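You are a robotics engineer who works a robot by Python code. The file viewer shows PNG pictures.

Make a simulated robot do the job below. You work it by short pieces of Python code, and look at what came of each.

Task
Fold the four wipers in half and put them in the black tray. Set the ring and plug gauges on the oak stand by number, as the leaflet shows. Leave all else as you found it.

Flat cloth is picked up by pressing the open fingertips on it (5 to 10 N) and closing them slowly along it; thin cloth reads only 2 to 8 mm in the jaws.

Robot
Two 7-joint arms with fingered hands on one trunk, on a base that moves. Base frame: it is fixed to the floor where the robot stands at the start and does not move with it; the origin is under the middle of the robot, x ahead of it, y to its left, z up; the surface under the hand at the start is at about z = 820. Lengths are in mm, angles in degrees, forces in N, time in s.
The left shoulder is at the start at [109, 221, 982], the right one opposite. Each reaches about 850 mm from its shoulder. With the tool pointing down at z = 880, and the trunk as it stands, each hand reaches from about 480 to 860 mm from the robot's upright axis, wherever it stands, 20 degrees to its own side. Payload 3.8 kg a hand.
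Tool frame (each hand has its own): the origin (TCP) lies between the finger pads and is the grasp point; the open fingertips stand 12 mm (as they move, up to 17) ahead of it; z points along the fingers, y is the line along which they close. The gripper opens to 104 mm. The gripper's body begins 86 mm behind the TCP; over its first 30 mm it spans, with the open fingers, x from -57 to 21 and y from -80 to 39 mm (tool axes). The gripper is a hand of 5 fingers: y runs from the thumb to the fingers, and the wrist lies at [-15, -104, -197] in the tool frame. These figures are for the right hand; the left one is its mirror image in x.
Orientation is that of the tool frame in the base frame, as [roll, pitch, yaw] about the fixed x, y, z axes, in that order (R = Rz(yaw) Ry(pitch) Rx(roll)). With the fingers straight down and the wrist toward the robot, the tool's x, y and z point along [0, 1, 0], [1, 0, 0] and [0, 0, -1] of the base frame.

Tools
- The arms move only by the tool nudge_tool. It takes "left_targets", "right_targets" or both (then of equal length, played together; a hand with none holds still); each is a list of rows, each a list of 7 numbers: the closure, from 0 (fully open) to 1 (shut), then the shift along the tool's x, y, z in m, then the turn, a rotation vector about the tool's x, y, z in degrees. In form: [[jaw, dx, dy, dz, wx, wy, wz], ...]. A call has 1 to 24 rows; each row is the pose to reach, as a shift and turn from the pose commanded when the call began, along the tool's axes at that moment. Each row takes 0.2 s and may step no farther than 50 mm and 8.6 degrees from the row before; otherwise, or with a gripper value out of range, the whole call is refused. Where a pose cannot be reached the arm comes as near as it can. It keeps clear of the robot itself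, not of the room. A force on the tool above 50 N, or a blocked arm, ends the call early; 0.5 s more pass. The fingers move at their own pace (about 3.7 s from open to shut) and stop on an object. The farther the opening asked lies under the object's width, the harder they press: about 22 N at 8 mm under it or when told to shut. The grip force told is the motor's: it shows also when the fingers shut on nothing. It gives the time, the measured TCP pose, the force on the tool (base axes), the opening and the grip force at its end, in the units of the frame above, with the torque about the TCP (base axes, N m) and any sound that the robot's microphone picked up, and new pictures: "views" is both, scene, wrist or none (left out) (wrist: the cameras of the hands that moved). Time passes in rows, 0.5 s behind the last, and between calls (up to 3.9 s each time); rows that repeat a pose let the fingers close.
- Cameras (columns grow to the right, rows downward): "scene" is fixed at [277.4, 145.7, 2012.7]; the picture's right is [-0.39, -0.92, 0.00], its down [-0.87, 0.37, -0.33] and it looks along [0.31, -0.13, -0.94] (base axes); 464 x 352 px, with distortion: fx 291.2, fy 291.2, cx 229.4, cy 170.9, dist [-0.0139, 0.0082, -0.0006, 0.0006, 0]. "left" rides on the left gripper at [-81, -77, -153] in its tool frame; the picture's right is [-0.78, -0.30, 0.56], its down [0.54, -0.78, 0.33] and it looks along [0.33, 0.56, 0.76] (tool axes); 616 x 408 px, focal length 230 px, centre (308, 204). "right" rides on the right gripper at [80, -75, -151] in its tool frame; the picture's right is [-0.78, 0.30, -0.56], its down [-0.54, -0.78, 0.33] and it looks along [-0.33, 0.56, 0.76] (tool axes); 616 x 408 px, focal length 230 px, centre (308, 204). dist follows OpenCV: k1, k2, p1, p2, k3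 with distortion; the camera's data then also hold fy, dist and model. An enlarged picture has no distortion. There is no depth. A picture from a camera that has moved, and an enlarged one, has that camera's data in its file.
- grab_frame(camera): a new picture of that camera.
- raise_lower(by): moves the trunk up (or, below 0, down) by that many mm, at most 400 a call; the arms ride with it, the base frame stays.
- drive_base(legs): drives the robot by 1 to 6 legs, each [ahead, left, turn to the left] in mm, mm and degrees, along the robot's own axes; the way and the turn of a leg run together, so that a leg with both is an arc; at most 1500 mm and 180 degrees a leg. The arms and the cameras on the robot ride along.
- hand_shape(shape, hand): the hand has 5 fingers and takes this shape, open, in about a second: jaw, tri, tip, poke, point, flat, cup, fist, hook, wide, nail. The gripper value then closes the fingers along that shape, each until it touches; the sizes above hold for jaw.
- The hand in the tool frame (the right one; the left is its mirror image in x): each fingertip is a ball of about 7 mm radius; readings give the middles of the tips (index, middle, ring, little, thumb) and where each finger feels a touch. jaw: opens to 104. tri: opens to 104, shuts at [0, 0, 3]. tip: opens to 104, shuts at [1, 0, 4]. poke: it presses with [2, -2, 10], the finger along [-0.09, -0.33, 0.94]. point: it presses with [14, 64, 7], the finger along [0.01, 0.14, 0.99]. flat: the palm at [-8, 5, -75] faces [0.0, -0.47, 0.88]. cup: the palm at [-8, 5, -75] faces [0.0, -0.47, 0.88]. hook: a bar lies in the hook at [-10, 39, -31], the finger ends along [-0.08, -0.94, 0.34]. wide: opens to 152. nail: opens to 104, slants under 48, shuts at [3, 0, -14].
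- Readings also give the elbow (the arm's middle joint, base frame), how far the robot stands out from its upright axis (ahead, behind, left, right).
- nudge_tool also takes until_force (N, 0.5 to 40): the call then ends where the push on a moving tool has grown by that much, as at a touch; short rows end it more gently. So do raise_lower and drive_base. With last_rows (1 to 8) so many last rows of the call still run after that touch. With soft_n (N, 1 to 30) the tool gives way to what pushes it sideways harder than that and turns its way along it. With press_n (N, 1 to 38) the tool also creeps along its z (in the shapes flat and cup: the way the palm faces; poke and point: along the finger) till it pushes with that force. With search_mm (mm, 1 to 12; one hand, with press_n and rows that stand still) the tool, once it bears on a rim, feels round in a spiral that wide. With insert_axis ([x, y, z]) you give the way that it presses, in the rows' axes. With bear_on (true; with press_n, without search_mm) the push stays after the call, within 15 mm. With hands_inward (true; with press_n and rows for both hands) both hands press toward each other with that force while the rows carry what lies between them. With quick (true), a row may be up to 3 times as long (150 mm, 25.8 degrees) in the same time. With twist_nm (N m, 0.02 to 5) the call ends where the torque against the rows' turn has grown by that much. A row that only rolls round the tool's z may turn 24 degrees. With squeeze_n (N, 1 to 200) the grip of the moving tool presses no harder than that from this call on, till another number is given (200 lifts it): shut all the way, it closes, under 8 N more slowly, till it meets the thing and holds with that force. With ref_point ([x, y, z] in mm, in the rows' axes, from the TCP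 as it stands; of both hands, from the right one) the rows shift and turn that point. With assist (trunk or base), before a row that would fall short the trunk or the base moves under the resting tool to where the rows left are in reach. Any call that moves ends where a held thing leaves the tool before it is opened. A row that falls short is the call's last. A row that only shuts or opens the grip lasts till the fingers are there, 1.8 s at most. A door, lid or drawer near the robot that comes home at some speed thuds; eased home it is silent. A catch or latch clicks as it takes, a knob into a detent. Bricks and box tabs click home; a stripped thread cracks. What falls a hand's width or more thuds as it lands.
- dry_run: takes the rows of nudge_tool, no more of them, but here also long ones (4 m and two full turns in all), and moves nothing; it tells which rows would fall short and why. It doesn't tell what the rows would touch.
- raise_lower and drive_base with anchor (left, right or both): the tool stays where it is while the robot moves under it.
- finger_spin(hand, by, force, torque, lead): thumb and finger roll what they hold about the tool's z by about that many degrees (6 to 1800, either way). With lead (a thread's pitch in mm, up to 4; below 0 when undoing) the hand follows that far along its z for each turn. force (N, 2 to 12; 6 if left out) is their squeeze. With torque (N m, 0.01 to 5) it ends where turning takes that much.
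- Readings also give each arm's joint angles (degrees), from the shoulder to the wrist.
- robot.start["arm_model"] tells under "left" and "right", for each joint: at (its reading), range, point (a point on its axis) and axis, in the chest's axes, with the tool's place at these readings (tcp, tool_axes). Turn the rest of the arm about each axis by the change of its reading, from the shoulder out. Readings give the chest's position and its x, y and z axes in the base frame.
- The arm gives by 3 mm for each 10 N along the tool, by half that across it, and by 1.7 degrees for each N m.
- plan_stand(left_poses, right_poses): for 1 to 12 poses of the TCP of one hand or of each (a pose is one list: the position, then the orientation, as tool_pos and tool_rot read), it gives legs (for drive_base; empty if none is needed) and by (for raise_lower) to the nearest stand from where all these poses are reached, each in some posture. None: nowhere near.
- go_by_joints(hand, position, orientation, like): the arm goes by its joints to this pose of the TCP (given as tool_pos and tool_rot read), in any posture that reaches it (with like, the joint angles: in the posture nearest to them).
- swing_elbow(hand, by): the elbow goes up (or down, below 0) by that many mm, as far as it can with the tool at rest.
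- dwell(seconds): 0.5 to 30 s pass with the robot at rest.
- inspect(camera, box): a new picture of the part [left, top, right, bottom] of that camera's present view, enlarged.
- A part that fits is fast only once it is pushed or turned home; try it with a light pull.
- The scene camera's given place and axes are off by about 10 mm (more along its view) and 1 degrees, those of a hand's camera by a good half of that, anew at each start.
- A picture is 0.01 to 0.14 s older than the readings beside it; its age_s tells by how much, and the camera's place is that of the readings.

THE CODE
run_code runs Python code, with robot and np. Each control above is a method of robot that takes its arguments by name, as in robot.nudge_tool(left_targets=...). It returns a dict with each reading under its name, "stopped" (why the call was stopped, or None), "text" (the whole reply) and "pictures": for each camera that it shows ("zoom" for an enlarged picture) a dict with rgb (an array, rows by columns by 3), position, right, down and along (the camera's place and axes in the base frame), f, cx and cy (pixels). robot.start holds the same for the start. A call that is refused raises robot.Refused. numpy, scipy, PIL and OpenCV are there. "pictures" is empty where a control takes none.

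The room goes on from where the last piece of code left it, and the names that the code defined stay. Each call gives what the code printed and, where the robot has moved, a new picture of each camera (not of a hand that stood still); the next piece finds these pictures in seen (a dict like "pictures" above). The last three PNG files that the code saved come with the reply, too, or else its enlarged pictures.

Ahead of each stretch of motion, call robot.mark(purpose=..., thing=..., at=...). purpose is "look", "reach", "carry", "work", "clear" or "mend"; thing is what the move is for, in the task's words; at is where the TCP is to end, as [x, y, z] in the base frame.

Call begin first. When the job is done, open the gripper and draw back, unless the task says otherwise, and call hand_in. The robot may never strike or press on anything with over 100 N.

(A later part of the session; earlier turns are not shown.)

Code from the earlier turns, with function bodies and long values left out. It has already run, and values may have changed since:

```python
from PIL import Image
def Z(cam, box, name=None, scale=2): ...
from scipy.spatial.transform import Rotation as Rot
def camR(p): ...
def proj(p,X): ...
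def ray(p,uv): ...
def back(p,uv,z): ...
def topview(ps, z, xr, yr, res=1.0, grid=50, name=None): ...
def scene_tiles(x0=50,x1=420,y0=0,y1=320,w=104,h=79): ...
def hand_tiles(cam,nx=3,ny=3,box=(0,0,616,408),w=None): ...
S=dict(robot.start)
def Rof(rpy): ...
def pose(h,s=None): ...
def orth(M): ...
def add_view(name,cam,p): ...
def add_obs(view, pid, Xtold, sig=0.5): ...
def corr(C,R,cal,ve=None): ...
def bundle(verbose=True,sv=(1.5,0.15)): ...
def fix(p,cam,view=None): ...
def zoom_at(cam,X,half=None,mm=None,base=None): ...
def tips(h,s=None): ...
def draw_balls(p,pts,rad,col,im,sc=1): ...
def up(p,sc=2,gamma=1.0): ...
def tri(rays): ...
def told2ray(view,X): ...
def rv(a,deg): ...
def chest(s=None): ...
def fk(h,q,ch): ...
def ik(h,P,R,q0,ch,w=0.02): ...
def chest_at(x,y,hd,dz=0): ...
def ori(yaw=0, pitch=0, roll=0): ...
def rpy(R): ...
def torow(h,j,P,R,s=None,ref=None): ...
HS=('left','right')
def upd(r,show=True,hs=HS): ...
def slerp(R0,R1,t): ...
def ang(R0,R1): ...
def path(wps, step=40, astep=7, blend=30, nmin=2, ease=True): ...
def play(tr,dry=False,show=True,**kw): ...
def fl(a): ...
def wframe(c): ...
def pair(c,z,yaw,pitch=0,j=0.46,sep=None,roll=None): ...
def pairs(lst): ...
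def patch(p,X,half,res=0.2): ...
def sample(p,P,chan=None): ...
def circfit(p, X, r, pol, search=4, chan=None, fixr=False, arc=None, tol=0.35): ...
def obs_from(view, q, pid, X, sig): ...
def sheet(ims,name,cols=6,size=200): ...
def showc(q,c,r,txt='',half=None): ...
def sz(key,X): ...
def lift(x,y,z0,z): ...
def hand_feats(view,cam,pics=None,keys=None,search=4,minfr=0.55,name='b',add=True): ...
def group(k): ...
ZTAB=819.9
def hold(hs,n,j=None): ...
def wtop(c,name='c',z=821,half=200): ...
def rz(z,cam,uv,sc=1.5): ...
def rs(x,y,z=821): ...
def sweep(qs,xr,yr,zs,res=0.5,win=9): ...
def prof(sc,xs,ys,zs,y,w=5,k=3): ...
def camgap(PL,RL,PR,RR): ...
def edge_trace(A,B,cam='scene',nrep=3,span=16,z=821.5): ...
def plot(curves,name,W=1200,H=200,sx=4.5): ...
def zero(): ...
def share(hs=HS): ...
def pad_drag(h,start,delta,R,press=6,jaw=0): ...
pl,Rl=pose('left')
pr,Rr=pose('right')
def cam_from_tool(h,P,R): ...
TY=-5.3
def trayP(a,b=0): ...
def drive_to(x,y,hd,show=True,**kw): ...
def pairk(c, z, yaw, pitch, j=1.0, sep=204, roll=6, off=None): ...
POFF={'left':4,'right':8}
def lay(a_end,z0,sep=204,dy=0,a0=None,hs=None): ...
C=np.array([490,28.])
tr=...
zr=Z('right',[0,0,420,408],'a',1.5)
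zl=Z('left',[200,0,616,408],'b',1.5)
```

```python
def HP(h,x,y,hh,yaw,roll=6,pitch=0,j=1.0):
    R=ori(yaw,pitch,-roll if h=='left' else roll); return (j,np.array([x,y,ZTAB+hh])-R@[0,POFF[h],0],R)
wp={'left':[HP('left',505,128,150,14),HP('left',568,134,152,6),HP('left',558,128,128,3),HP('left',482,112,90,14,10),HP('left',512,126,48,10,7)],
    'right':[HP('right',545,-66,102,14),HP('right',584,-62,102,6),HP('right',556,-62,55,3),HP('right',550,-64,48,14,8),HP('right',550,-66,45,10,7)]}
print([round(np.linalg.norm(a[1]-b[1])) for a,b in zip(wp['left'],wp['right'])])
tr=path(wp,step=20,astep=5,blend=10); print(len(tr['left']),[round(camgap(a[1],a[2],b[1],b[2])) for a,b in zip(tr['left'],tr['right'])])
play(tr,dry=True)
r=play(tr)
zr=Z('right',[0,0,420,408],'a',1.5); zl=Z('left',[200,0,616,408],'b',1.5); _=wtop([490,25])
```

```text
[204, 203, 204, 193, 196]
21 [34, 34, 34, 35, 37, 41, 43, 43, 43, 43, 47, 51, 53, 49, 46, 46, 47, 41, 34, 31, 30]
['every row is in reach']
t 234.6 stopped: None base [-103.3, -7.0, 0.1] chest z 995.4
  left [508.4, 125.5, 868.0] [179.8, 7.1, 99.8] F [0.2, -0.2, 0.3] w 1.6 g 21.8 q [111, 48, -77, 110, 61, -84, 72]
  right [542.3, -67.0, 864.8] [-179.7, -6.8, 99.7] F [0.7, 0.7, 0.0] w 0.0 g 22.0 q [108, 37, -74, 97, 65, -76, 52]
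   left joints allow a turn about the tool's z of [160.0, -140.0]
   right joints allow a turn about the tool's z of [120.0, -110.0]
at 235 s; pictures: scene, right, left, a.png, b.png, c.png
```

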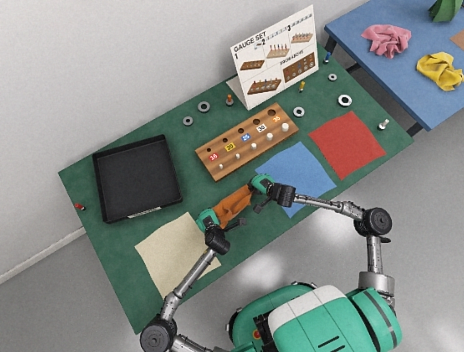

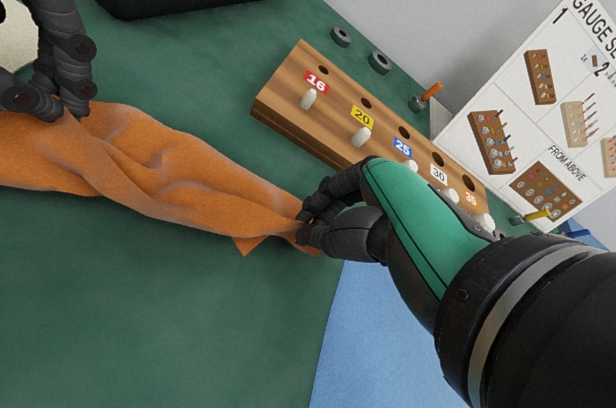

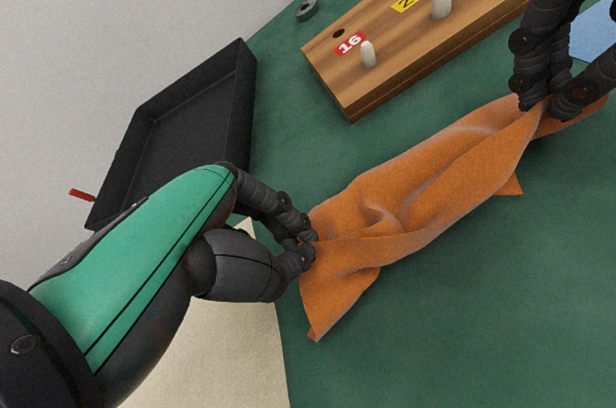

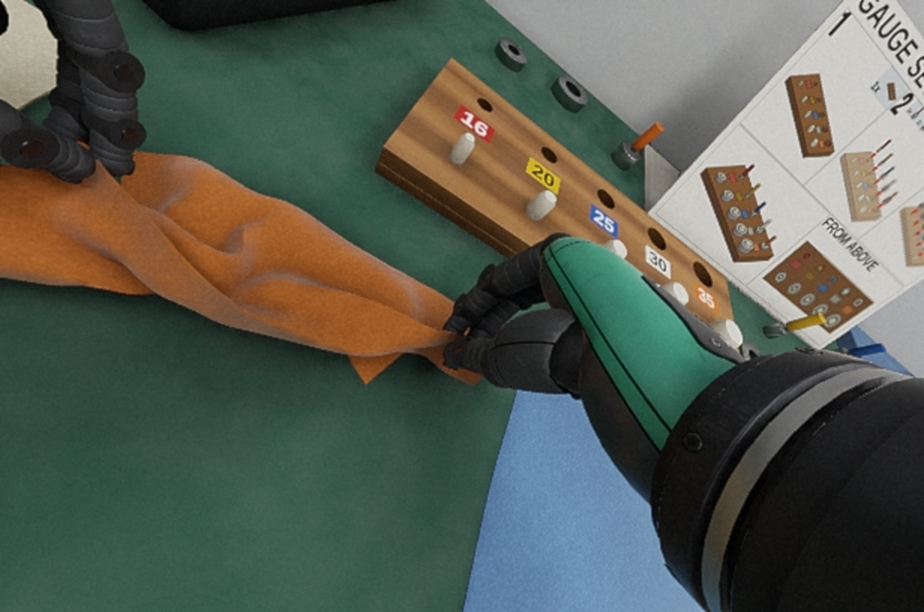

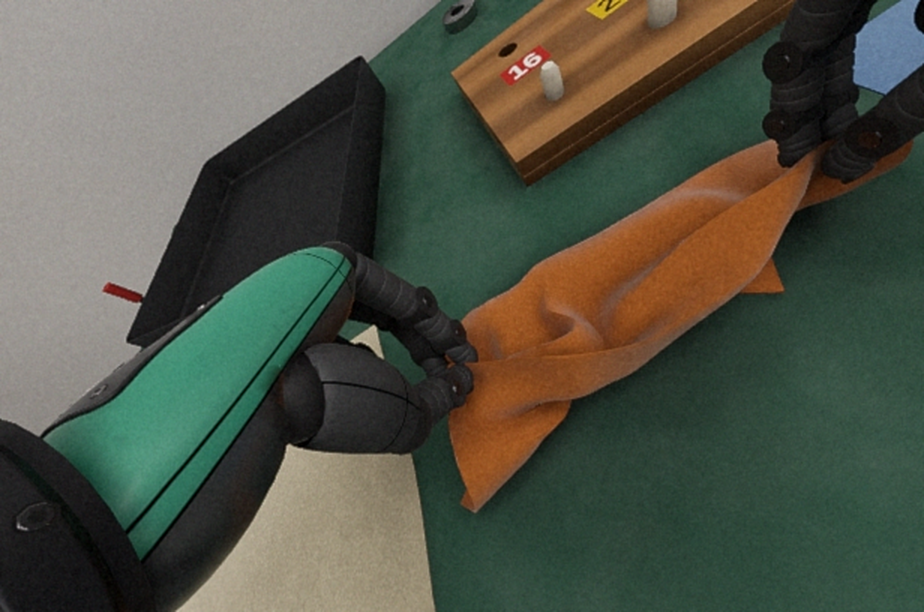

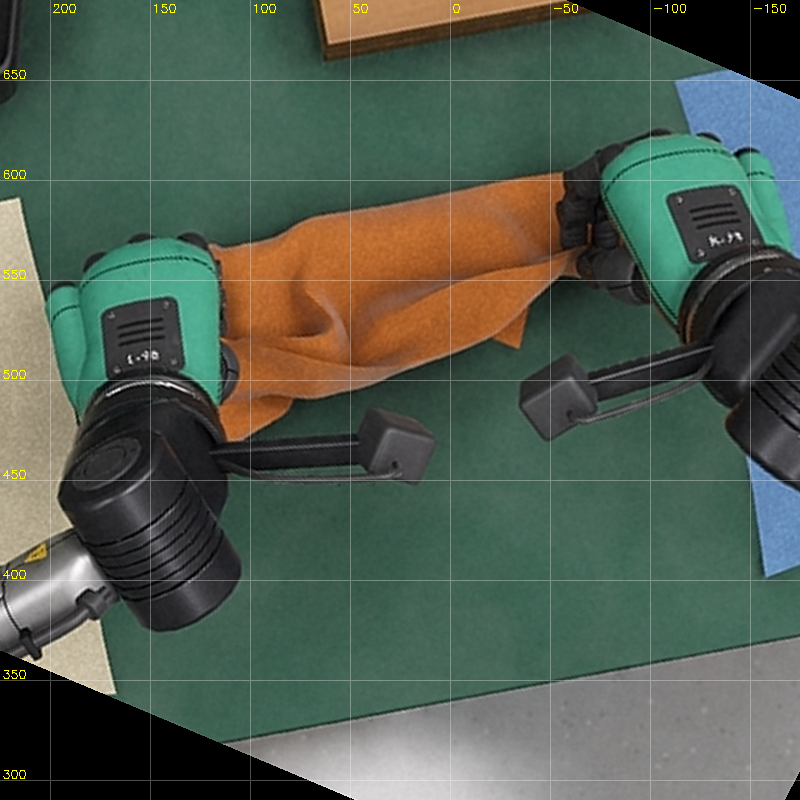

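```python
u=np.array([0.985,0.17]); C=np.array([445,25.])
tr=path(pairs([pairk(C+u*55,ZTAB+130,10,0,1,205),pairk(C,ZTAB+160,10,0,1,207),pairk(C+u*8,ZTAB+138,10,0,1,207),pairk(C+u*55,ZTAB+108,10,0,1,207),pairk(C+u*135,ZTAB+28,10,0,1,207),pairk(C+u*146,ZTAB+22,10,0,1,207)]),step=20,astep=5,blend=12)
print(len(tr['left'])); play(tr,dry=True)
r=play(tr)
zr=Z('right',[0,0,420,408],'a',1.5); zl=Z('left',[200,0,616,408],'b',1.5); _=wtop([490,25])
```

```text
20
['every row is in reach']
t 239.4 stopped: None base [-103.3, -7.0, 0.1] chest z 995.0
  left [566.6, 150.2, 841.9] [-179.6, 5.7, 99.9] F [0.5, -0.3, 0.9] w 1.6 g 21.6 q [109, 44, -79, 96, 60, -78, 64]
  right [598.5, -53.6, 842.2] [179.9, -6.2, 100.2] F [0.2, 1.1, 0.5] w 0.0 g 21.8 q [106, 29, -74, 81, 63, -71, 44]
   left joints allow a turn about the tool's z of [120.0, -110.0]
   right joints allow a turn about the tool's z of [90.0, -80.0]
at 239 s; pictures: scene, right, left, a.png, b.png, c.png
```

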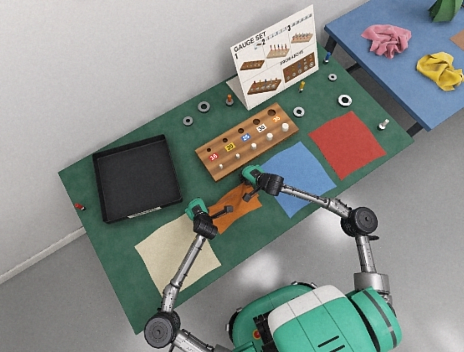

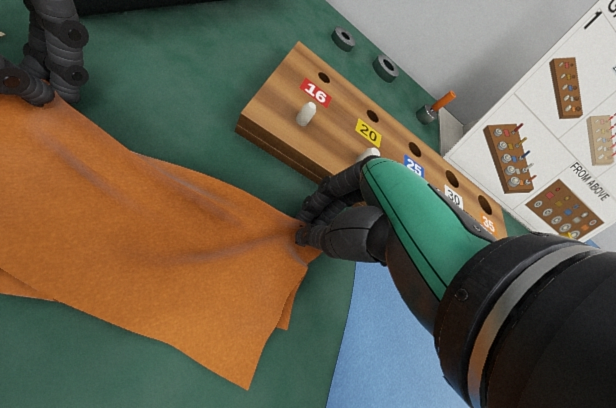

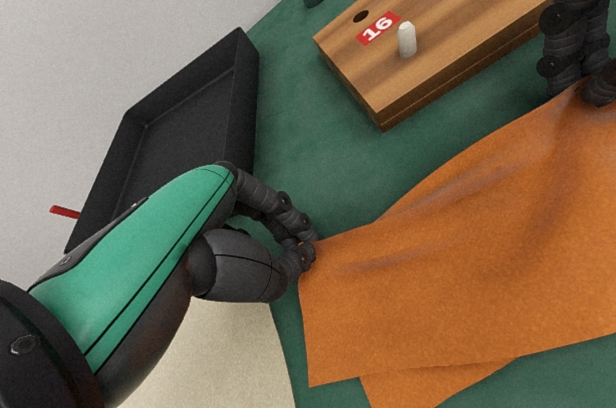

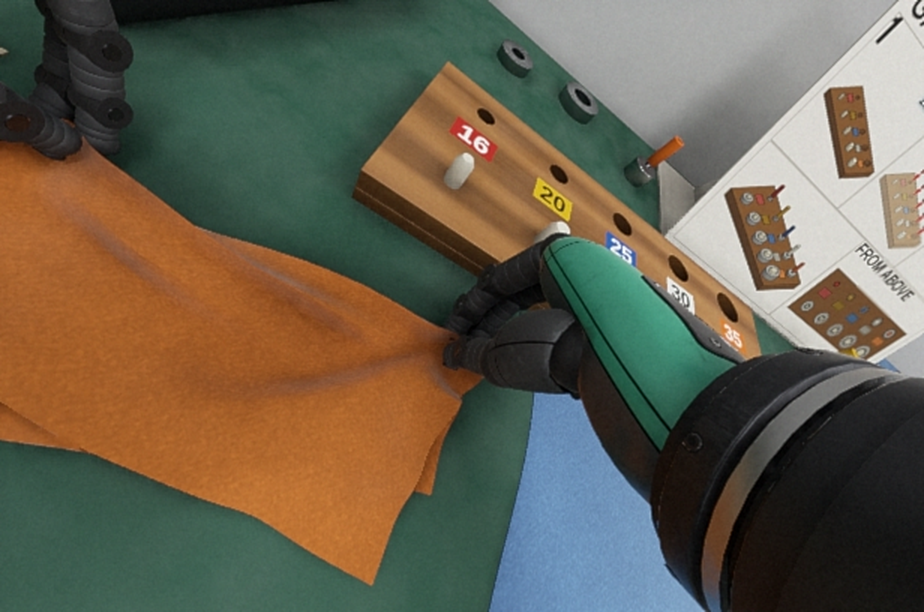

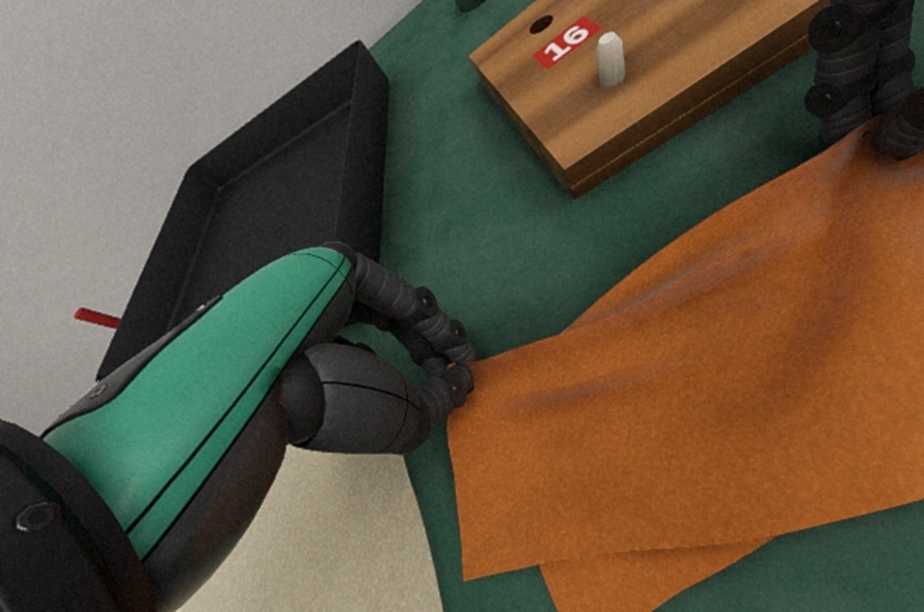

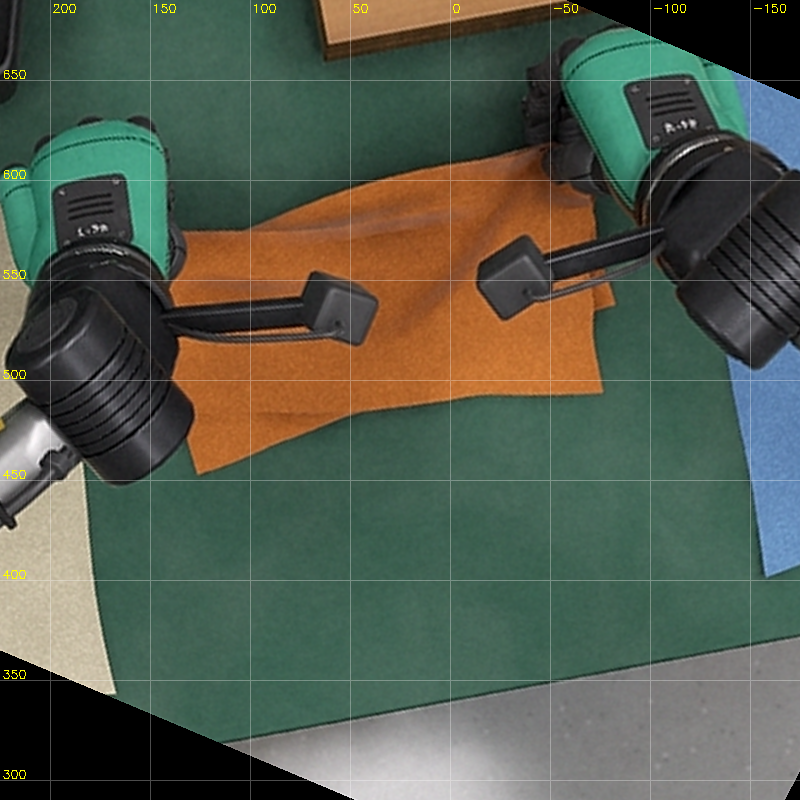

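```python
import inspect as _i
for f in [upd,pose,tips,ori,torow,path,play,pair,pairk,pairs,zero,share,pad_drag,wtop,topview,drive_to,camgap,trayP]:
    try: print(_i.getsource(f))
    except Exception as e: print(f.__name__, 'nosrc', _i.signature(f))
print(S.keys())
```

```text
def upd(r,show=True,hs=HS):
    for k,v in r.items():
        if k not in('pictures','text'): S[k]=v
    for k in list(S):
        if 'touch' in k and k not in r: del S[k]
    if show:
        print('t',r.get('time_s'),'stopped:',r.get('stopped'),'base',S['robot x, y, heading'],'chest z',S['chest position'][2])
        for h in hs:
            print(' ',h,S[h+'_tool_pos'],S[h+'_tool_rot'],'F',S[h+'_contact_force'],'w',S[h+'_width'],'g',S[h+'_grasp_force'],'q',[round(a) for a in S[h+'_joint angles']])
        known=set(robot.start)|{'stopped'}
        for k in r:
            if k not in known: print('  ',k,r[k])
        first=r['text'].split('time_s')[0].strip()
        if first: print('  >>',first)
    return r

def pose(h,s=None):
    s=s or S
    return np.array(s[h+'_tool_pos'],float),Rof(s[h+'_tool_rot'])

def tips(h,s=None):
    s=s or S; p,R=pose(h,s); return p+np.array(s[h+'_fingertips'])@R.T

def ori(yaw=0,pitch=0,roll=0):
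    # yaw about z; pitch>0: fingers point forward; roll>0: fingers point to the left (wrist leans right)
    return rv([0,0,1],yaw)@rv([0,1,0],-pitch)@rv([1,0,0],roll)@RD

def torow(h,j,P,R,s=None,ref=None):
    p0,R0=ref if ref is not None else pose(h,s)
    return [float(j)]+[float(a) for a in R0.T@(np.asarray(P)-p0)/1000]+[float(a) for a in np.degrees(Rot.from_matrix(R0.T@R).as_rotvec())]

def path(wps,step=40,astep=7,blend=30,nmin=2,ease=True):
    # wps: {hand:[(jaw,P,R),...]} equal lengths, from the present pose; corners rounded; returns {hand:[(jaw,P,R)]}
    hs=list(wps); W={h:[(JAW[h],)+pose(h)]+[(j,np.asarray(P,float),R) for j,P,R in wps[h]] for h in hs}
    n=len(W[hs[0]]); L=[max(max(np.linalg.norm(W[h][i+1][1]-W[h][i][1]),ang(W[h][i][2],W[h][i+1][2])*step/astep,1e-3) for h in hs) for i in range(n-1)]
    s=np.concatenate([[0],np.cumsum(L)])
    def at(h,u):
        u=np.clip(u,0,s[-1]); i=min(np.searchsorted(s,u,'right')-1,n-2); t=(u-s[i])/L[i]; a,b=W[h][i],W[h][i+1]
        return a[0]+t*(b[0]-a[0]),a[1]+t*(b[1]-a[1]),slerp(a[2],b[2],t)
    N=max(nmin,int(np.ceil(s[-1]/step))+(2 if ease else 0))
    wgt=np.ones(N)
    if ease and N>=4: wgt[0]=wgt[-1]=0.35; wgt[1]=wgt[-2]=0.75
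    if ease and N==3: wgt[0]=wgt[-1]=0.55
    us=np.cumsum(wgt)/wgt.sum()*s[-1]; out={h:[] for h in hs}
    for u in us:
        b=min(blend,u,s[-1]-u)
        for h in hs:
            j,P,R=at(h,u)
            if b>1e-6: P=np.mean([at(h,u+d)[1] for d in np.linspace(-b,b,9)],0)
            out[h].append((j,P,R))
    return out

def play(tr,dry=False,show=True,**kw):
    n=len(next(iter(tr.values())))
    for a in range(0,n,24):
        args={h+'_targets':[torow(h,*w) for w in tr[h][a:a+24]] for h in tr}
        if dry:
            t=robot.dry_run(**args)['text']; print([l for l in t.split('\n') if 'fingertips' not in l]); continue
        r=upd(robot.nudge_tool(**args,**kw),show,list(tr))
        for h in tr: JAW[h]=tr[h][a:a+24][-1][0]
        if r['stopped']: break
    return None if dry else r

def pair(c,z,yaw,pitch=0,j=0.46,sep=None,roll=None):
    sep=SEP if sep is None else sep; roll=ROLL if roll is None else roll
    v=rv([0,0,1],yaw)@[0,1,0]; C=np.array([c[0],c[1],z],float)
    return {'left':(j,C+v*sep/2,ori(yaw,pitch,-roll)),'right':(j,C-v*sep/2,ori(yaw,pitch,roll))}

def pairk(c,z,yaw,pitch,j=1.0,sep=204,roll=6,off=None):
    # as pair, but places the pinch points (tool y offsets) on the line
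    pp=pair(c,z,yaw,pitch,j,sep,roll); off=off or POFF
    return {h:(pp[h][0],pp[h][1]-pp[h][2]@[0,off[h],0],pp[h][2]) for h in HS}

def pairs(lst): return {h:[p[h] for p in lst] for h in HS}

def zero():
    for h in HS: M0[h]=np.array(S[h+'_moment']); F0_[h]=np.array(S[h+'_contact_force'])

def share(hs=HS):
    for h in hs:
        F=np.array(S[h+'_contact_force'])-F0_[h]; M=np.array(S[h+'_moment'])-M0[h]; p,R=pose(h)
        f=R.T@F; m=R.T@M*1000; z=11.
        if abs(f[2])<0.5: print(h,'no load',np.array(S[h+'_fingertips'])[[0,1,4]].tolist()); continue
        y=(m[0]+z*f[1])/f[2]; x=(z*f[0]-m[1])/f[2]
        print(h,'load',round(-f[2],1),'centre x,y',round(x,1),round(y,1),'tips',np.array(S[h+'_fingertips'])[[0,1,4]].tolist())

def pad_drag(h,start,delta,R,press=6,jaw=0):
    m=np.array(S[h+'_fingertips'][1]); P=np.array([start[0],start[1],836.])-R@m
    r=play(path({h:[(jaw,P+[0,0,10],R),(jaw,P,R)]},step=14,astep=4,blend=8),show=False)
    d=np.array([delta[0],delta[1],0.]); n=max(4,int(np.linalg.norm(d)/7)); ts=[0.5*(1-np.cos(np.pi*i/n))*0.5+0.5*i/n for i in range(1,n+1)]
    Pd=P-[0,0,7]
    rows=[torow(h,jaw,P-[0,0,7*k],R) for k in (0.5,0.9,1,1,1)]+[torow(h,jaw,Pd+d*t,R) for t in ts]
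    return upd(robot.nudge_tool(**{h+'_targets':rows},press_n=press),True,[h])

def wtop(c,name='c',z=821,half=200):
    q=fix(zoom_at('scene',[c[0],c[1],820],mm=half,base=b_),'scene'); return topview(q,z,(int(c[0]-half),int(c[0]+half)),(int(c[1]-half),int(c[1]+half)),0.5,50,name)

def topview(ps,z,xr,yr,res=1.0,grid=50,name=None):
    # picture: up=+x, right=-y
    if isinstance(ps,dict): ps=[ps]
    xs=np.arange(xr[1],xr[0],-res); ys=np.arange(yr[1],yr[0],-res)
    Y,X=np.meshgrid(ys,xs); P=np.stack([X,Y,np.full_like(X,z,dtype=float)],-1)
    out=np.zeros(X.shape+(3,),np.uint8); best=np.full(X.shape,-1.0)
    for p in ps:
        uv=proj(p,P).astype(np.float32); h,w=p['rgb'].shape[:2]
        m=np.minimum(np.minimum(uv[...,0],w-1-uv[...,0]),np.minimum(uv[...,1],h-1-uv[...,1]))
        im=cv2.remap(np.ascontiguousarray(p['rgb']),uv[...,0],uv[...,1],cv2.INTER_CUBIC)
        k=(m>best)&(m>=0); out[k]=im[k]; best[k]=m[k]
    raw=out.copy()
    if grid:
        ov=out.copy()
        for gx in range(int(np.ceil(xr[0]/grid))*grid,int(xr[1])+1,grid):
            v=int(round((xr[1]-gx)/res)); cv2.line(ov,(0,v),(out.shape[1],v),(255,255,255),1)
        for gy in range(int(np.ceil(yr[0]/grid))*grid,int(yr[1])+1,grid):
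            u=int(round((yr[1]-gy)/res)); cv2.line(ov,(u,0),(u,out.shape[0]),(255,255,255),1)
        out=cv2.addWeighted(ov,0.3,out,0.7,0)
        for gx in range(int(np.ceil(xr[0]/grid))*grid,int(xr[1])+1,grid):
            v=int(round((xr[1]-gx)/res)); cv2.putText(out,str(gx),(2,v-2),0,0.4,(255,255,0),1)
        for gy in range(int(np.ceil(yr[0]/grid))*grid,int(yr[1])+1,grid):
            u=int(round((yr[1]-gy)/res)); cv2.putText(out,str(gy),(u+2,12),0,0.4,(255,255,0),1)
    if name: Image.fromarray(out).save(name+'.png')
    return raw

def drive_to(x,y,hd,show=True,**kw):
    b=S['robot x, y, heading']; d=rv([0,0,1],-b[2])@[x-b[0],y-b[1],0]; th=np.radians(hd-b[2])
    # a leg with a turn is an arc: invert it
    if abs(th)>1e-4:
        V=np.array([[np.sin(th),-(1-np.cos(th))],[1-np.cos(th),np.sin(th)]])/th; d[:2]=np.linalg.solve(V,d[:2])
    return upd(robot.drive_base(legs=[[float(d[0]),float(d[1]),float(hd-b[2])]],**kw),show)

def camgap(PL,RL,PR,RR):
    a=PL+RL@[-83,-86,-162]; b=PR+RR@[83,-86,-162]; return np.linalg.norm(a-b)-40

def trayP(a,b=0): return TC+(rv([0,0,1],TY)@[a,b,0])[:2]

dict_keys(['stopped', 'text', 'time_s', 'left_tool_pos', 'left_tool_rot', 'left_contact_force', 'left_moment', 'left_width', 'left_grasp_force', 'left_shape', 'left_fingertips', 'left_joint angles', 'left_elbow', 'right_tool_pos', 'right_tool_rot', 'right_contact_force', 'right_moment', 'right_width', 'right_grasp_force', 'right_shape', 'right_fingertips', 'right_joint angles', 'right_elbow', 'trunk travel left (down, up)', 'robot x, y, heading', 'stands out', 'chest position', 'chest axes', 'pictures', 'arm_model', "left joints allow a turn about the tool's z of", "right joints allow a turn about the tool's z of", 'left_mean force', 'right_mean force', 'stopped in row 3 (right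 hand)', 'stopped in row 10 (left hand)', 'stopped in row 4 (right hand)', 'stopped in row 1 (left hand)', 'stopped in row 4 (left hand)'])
at 239 s; pictures: none, as the robot has not moved
```

```python
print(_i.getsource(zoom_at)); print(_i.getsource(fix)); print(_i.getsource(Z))
b_=S['robot x, y, heading']
print(b_, S['left_tool_pos'],S['right_tool_pos'])
wtop((520,50),'c',half=220)
pl=robot.grab_frame(camera='left')['pictures']['left']; pr=robot.grab_frame(camera='right')['pictures']['right']
Image.fromarray(np.vstack([pl['rgb'],pr['rgb']])).resize((924,1224)).save('h.png')
ps=robot.grab_frame(camera='scene')['pictures']['scene']
Image.fromarray(ps['rgb']).resize((928,704),Image.BICUBIC).save('s.png')
```

```text
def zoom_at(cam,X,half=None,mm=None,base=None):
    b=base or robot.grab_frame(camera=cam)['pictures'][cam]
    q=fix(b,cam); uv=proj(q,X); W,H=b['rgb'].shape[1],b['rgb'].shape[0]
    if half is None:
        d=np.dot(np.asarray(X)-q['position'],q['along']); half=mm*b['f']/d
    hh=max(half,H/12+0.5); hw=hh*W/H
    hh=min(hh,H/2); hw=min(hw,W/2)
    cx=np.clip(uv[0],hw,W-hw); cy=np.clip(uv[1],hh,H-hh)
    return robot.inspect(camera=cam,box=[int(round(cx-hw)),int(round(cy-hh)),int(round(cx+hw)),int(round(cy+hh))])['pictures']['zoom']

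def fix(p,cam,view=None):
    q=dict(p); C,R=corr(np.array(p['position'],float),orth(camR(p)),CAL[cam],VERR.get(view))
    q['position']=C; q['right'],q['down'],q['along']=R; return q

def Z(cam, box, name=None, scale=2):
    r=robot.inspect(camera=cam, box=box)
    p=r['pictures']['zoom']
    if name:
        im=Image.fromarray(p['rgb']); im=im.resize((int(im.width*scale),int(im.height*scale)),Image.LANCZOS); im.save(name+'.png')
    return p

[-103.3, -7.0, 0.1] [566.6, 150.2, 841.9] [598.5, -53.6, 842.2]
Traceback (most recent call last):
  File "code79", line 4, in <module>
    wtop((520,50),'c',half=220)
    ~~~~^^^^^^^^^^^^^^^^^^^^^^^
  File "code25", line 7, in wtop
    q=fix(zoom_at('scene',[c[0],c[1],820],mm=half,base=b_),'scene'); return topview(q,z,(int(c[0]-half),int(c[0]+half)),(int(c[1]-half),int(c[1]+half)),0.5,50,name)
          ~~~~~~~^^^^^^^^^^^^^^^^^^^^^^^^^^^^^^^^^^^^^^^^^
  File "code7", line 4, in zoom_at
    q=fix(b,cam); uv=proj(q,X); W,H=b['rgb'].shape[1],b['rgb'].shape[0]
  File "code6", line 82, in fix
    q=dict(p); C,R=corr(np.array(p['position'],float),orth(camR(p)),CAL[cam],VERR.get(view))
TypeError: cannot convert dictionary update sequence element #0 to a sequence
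at 239 s; pictures: none, as the robot has not moved
```

```python
b_=robot.grab_frame(camera='scene')['pictures']['scene']
wtop((520,50),'c',half=220)
pl=robot.grab_frame(camera='left')['pictures']['left']; pr=robot.grab_frame(camera='right')['pictures']['right']
Image.fromarray(np.vstack([pl['rgb'],pr['rgb']])).resize((924,1224)).save('h.png')
Image.fromarray(b_['rgb']).resize((928,704),Image.BICUBIC).save('s.png')
```

```text
at 239 s; pictures: c.png, h.png, s.png
```

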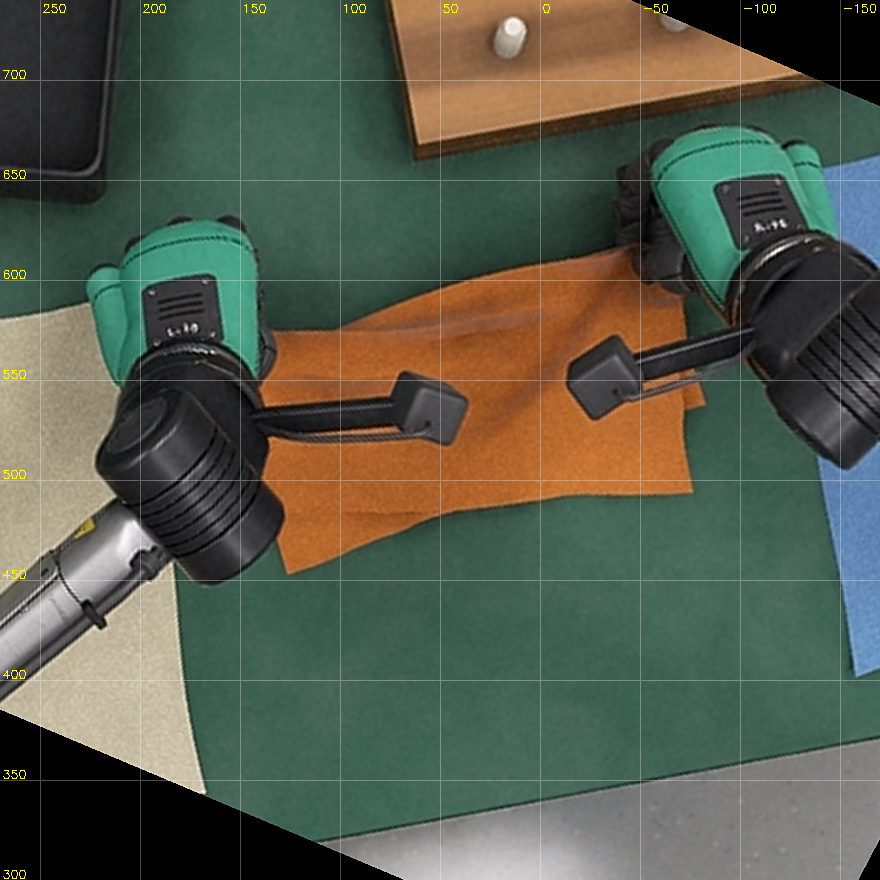

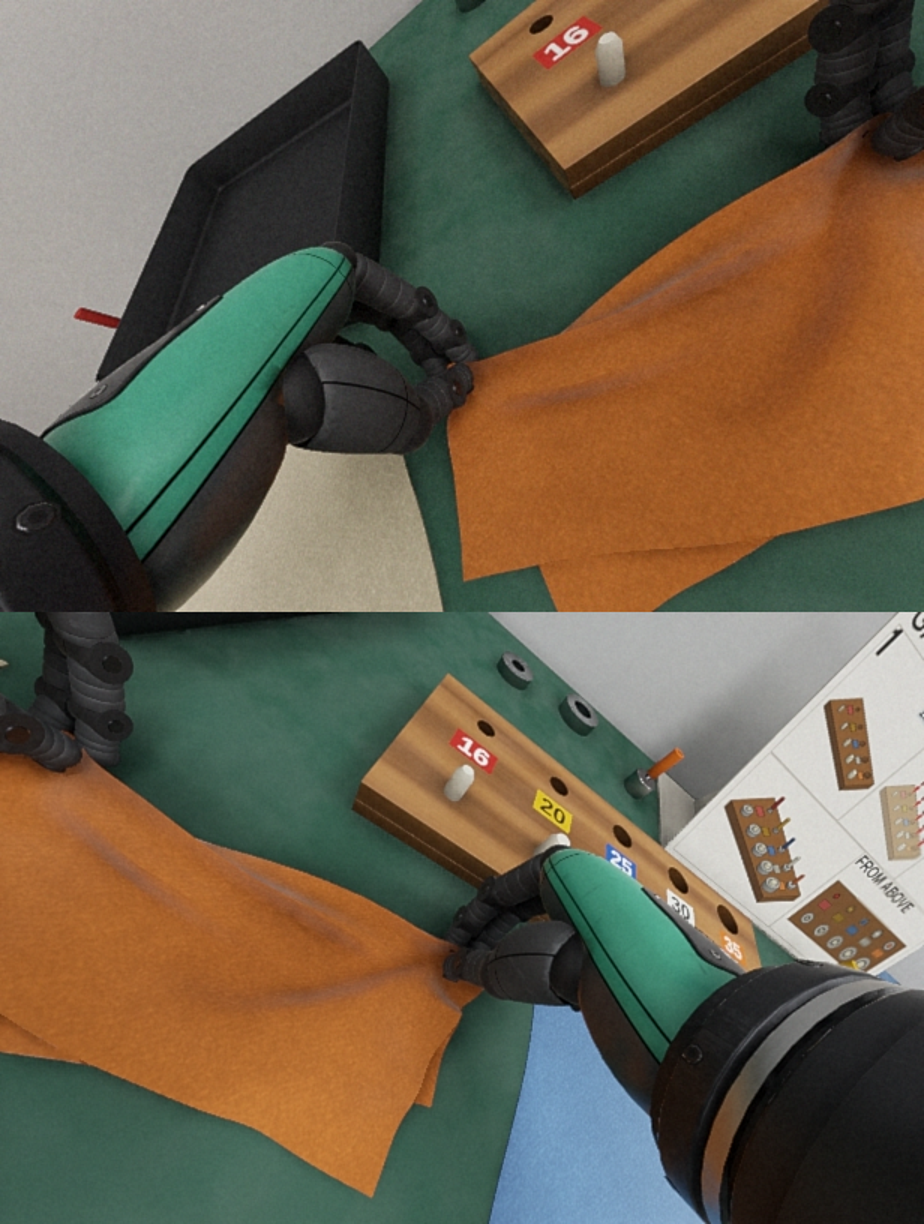

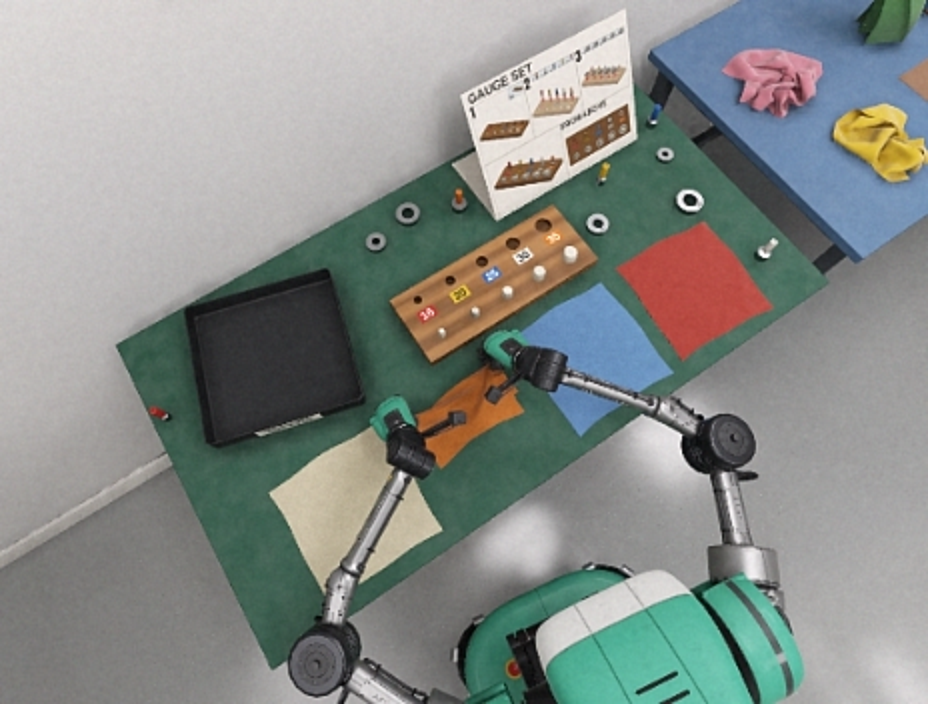

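```python
robot.mark(purpose='mend',thing='orange wiper',at=[515,-58,866])
r=play({h:[(0.70,)+pose(h)] for h in HS},show=False)
RLc=ori(-1,0,-1); RRc=ori(5,-1.5,1)
pl,Rl=pose('left'); pr,Rr=pose('right')
wp={'left':[(0.70,pl+[0,0,32],Rl),(0.70,np.array([511,160,866.]),RLc)],'right':[(0.70,pr+[0,0,32],Rr),(0.70,np.array([517,-58,866.]),RRc)]}
tr=path(wp,step=25,astep=5,blend=15)
print([round(camgap(a[1],a[2],b[1],b[2])) for a,b in zip(tr['left'],tr['right'])])
r=play(tr)
def handtop(c,half=150,z=821,name='t',res=0.5):
    ims=[]
    for h in HS:
        p=fix(robot.grab_frame(camera=h)['pictures'][h],h)
        topview(p,z,(int(c[0]-half*0.75),int(c[0]+half*0.75)),(int(c[1]-half*1.3),int(c[1]+half*1.3)),res,50,'_t'); ims.append(np.array(Image.open('_t.png')))
    Image.fromarray(np.vstack(ims)).save(name+'.png')
handtop((530,50))
b_=robot.grab_frame(camera='scene')['pictures']['scene']; _=wtop((520,50),'c',half=220)
for h in HS: print(h,tips(h)[[0,1,4]].round(1).tolist())
```

```text
[36, 36, 34, 31, 29, 27, 27]
t 242.6 stopped: None base [-100.7, -3.5, 0.4] chest z 996.8
  left [511.0, 159.9, 866.1] [179.6, 1.2, 89.0] F [0.4, -0.2, -0.3] w 31.1 g 0.2 q [110, 53, -76, 109, 64, -80, 55]
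  right [517.0, -57.8, 865.3] [-178.8, -0.9, 95.0] F [0.3, 0.2, 0.6] w 32.4 g 0.0 q [110, 34, -76, 101, 61, -85, 60]
   left joints allow a turn about the tool's z of [140.0, -140.0]
   right joints allow a turn about the tool's z of [120.0, -130.0]
left [[533.1, 150.5, 862.1], [534.7, 168.7, 862.6], [487.2, 160.7, 862.6]]
right [[538.0, -48.4, 860.8], [540.1, -64.3, 860.9], [493.0, -60.7, 862.1]]
at 243 s; pictures: scene, right, left, _t.png, t.png, c.png
```

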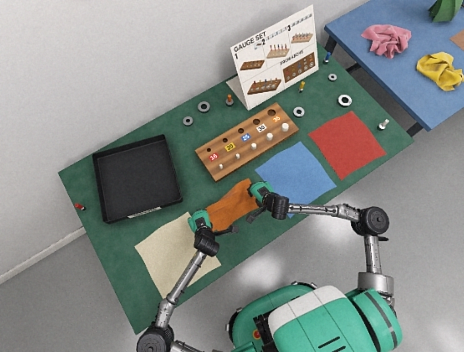

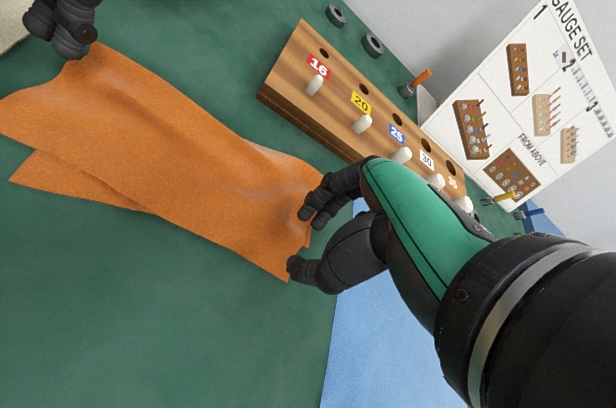

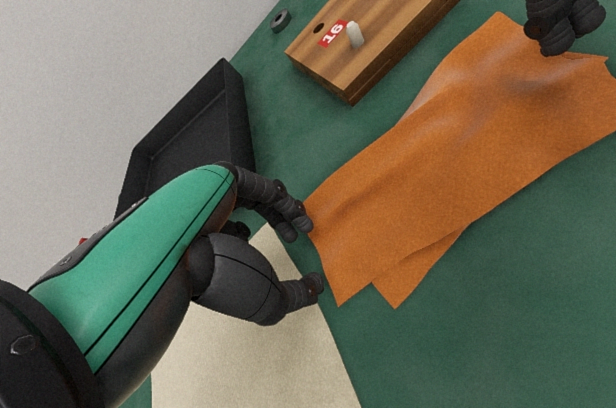

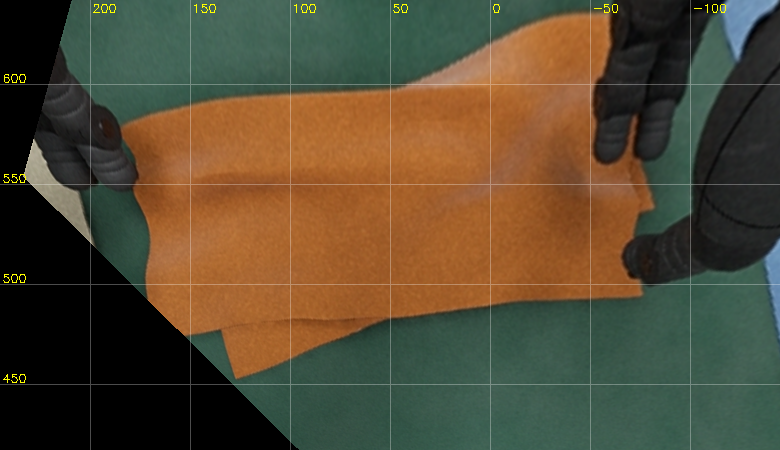

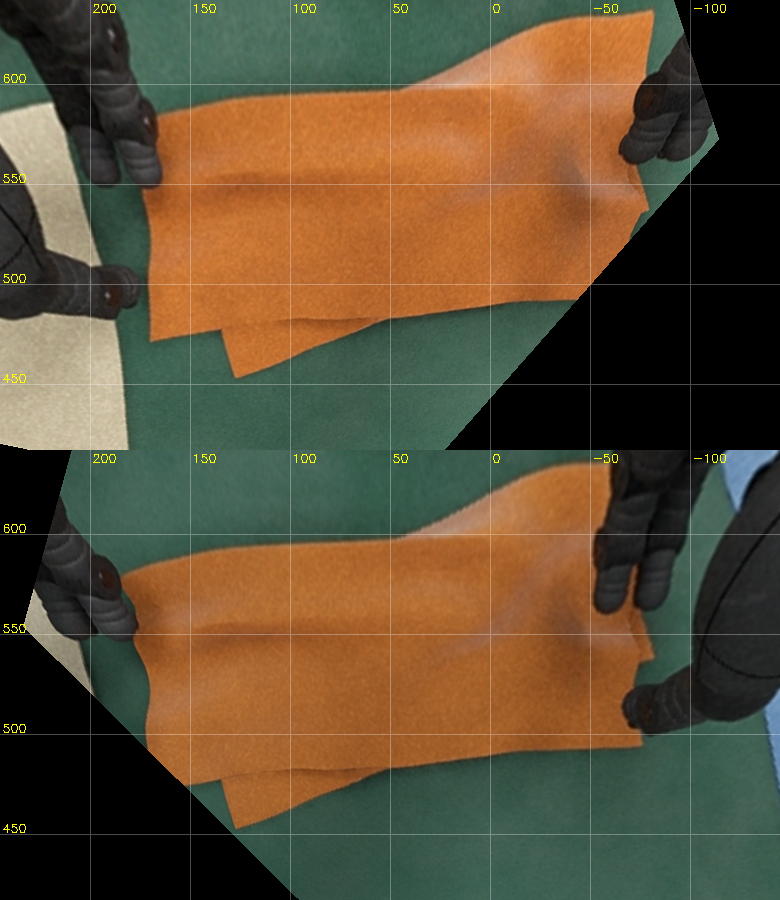

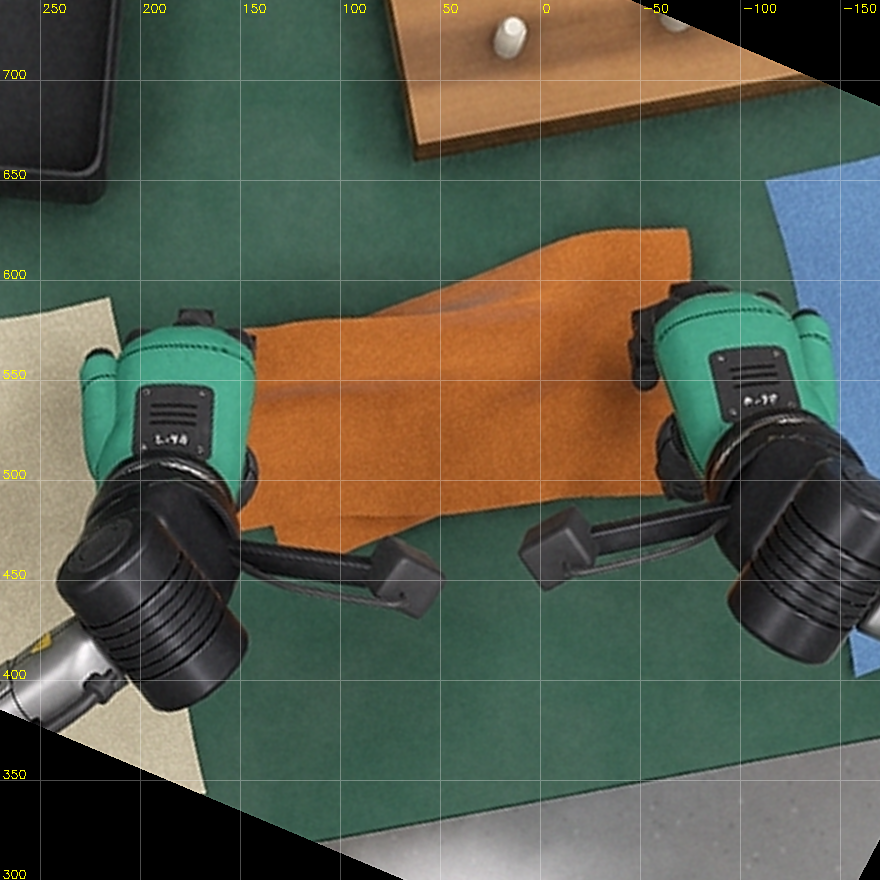

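```python
robot.mark(purpose='mend',thing='orange wiper',at=[523,-57,832])
RLc=ori(-1,0,-1); RRc=ori(4,-1.5,1)
PL=np.array([504,155,841.]); PR=np.array([523.5,-57,841.])
print(camgap(PL,RLc,PR,RRc))
r=play(path({'left':[(0.70,PL,RLc)],'right':[(0.70,PR,RRc)]},step=14,astep=4),show=False)
zero()
def press_down(j,dz=7,n=5,press=5,hs=HS):
    rows={h+'_targets':[torow(h,j,pose(h)[0]-[0,0,dz*k],pose(h)[1]) for k in [0.5,0.9]+[1]*(n-2)] for h in hs}
    return upd(robot.nudge_tool(**rows,press_n=press),True,hs)
r=press_down(0.70); share()
for h in HS: print(h,tips(h)[[0,1,4]].round(1).tolist())
handtop((530,50))
```

```text
22.354925993389706
t 245.4 stopped: None base [-100.7, -3.6, 0.4] chest z 996.5
  left [503.9, 155.0, 832.5] [179.6, 1.2, 89.1] F [0.8, 0.5, 7.0] w 31.3 g 0.0 q [106, 53, -77, 112, 60, -78, 58]
  right [523.6, -56.1, 833.7] [-179.1, -1.1, 93.8] F [0.3, 0.2, 6.3] w 32.1 g 0.1 q [107, 34, -78, 100, 58, -82, 62]
   left_mean force [1.01, 0.44, 6.95]
   right_mean force [0.87, 0.16, 6.39]
   left joints allow a turn about the tool's z of [190.0, -150.0]
   right joints allow a turn about the tool's z of [110.0, -130.0]
left load 7.2 centre x,y 0.1 21.8 tips [[-9.2, 21.9, 2.9], [9.3, 23.5, 3.5], [0.5, -23.8, 3.3]]
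right load 6.3 centre x,y -4.4 21.1 tips [[9.0, 21.5, 3.7], [-9.6, 21.9, 3.9], [-0.8, -24.1, 3.7]]
left [[525.7, 145.4, 829.9], [527.6, 163.9, 829.0], [480.1, 155.8, 829.0]]
right [[544.4, -45.6, 829.8], [546.0, -64.1, 829.3], [499.5, -58.4, 830.4]]
at 245 s; pictures: scene, right, left, _t.png, t.png
```

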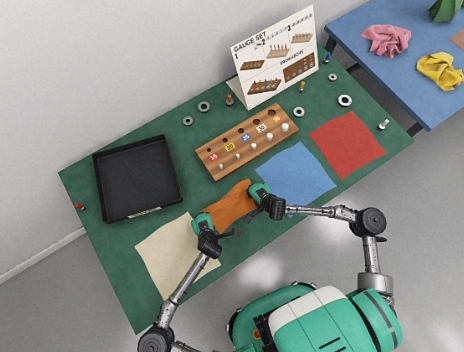

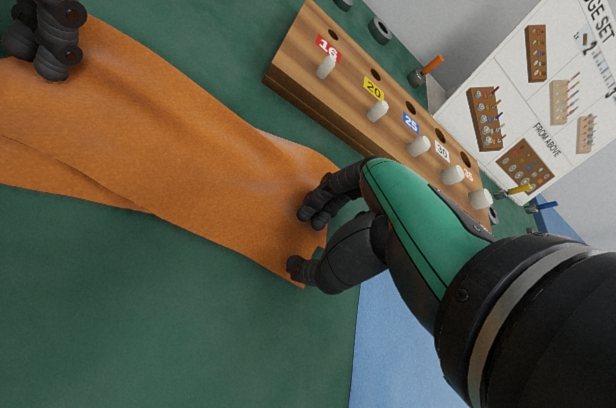

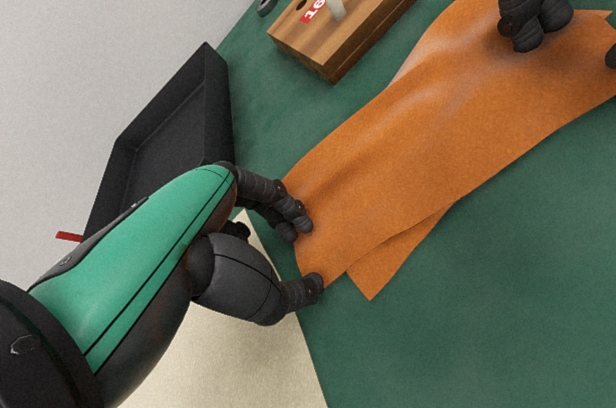

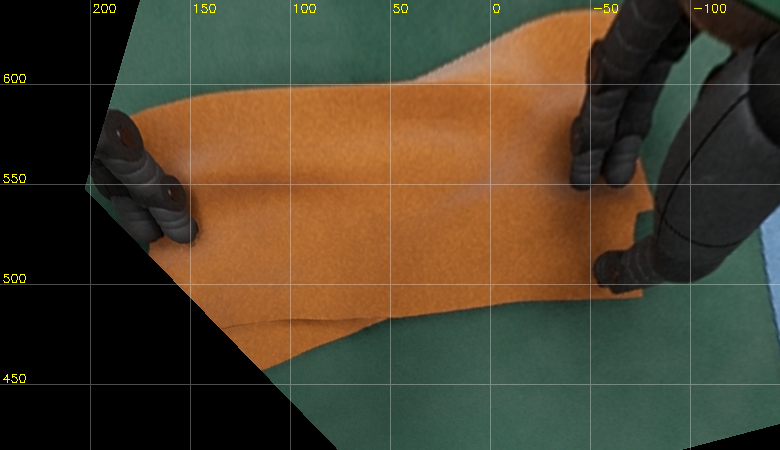

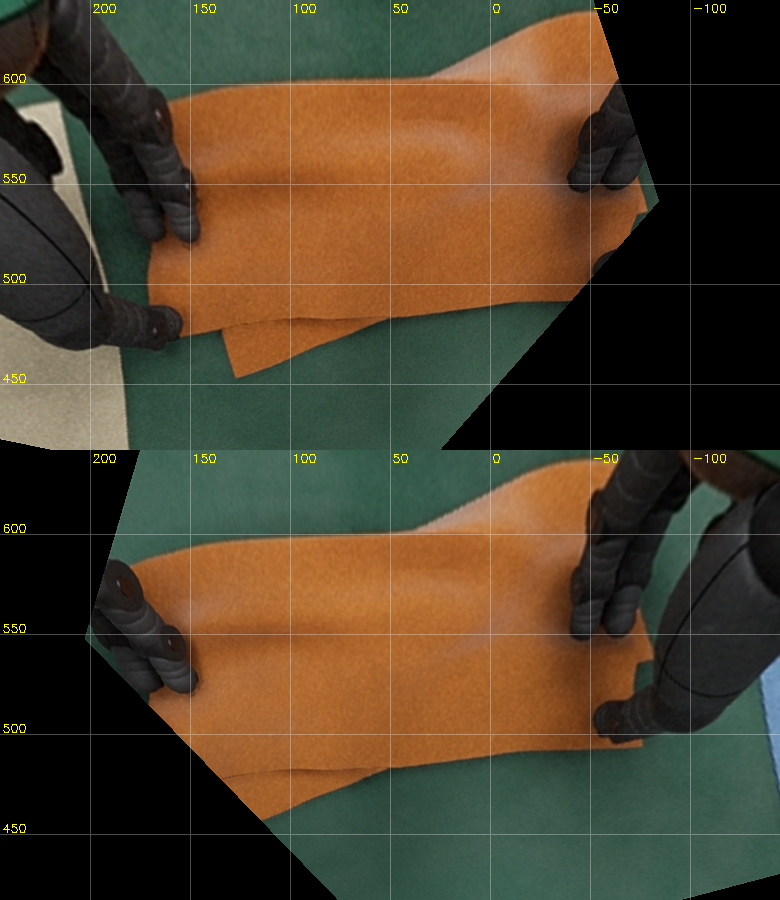

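```python
def tilt(dp,j,press=5,n=4):
    rows={}
    for h in dp:
        p,R=pose(h); rows[h+'_targets']=[[j,0,0,0,float(a),0,0] for a in [-dp[h]*0.6]+[-dp[h]]*(n-1)]
    return rows
# sign check: pitch change as a turn about the tool's x
R0=ori(0,0,0); print(np.degrees(Rot.from_matrix(R0.T@ori(0,-2,0)).as_rotvec()))
rows=tilt({'left':-1.6,'right':-2.6},0.70); print(rows)
```

```text
[2. 0. 0.]
{'left_targets': [[0.7, 0, 0, 0, 0.96, 0, 0], [0.7, 0, 0, 0, 1.6, 0, 0], [0.7, 0, 0, 0, 1.6, 0, 0], [0.7, 0, 0, 0, 1.6, 0, 0]], 'right_targets': [[0.7, 0, 0, 0, 1.56, 0, 0], [0.7, 0, 0, 0, 2.6, 0, 0], [0.7, 0, 0, 0, 2.6, 0, 0], [0.7, 0, 0, 0, 2.6, 0, 0]]}
at 245 s; pictures: none, as the robot has not moved
```

```python
r=upd(robot.nudge_tool(**rows,press_n=5)); share()
for h in HS: print(h,tips(h)[[0,1,4]].round(1).tolist())
```

```text
t 246.7 stopped: None base [-100.7, -3.6, 0.4] chest z 996.5
  left [503.8, 155.1, 833.5] [-178.8, 1.4, 89.1] F [1.2, -0.3, 5.6] w 30.5 g 0.0 q [106, 53, -77, 110, 62, -79, 57]
  right [523.2, -56.1, 834.9] [-176.4, -0.8, 93.9] F [0.9, 1.6, 6.2] w 32.1 g 0.1 q [107, 33, -77, 98, 60, -84, 60]
   left_mean force [1.34, -0.02, 5.82]
   right_mean force [0.53, 0.73, 6.47]
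   left joints allow a turn about the tool's z of [150.0, -150.0]
   right joints allow a turn about the tool's z of [110.0, -130.0]
left load 5.8 centre x,y -1.9 24.9 tips [[-8.3, 22.5, 4.5], [9.3, 23.5, 3.5], [-0.3, -22.9, 3.2]]
right load 6.2 centre x,y -8.7 22.2 tips [[9.3, 23.5, 3.9], [-8.9, 22.6, 4.2], [-0.8, -24.1, 3.7]]
left [[526.1, 146.3, 828.7], [527.4, 163.9, 829.3], [480.8, 155.1, 830.8]]
right [[545.7, -45.2, 829.7], [546.0, -63.4, 829.2], [499.0, -58.5, 832.7]]
at 247 s; pictures: scene
```

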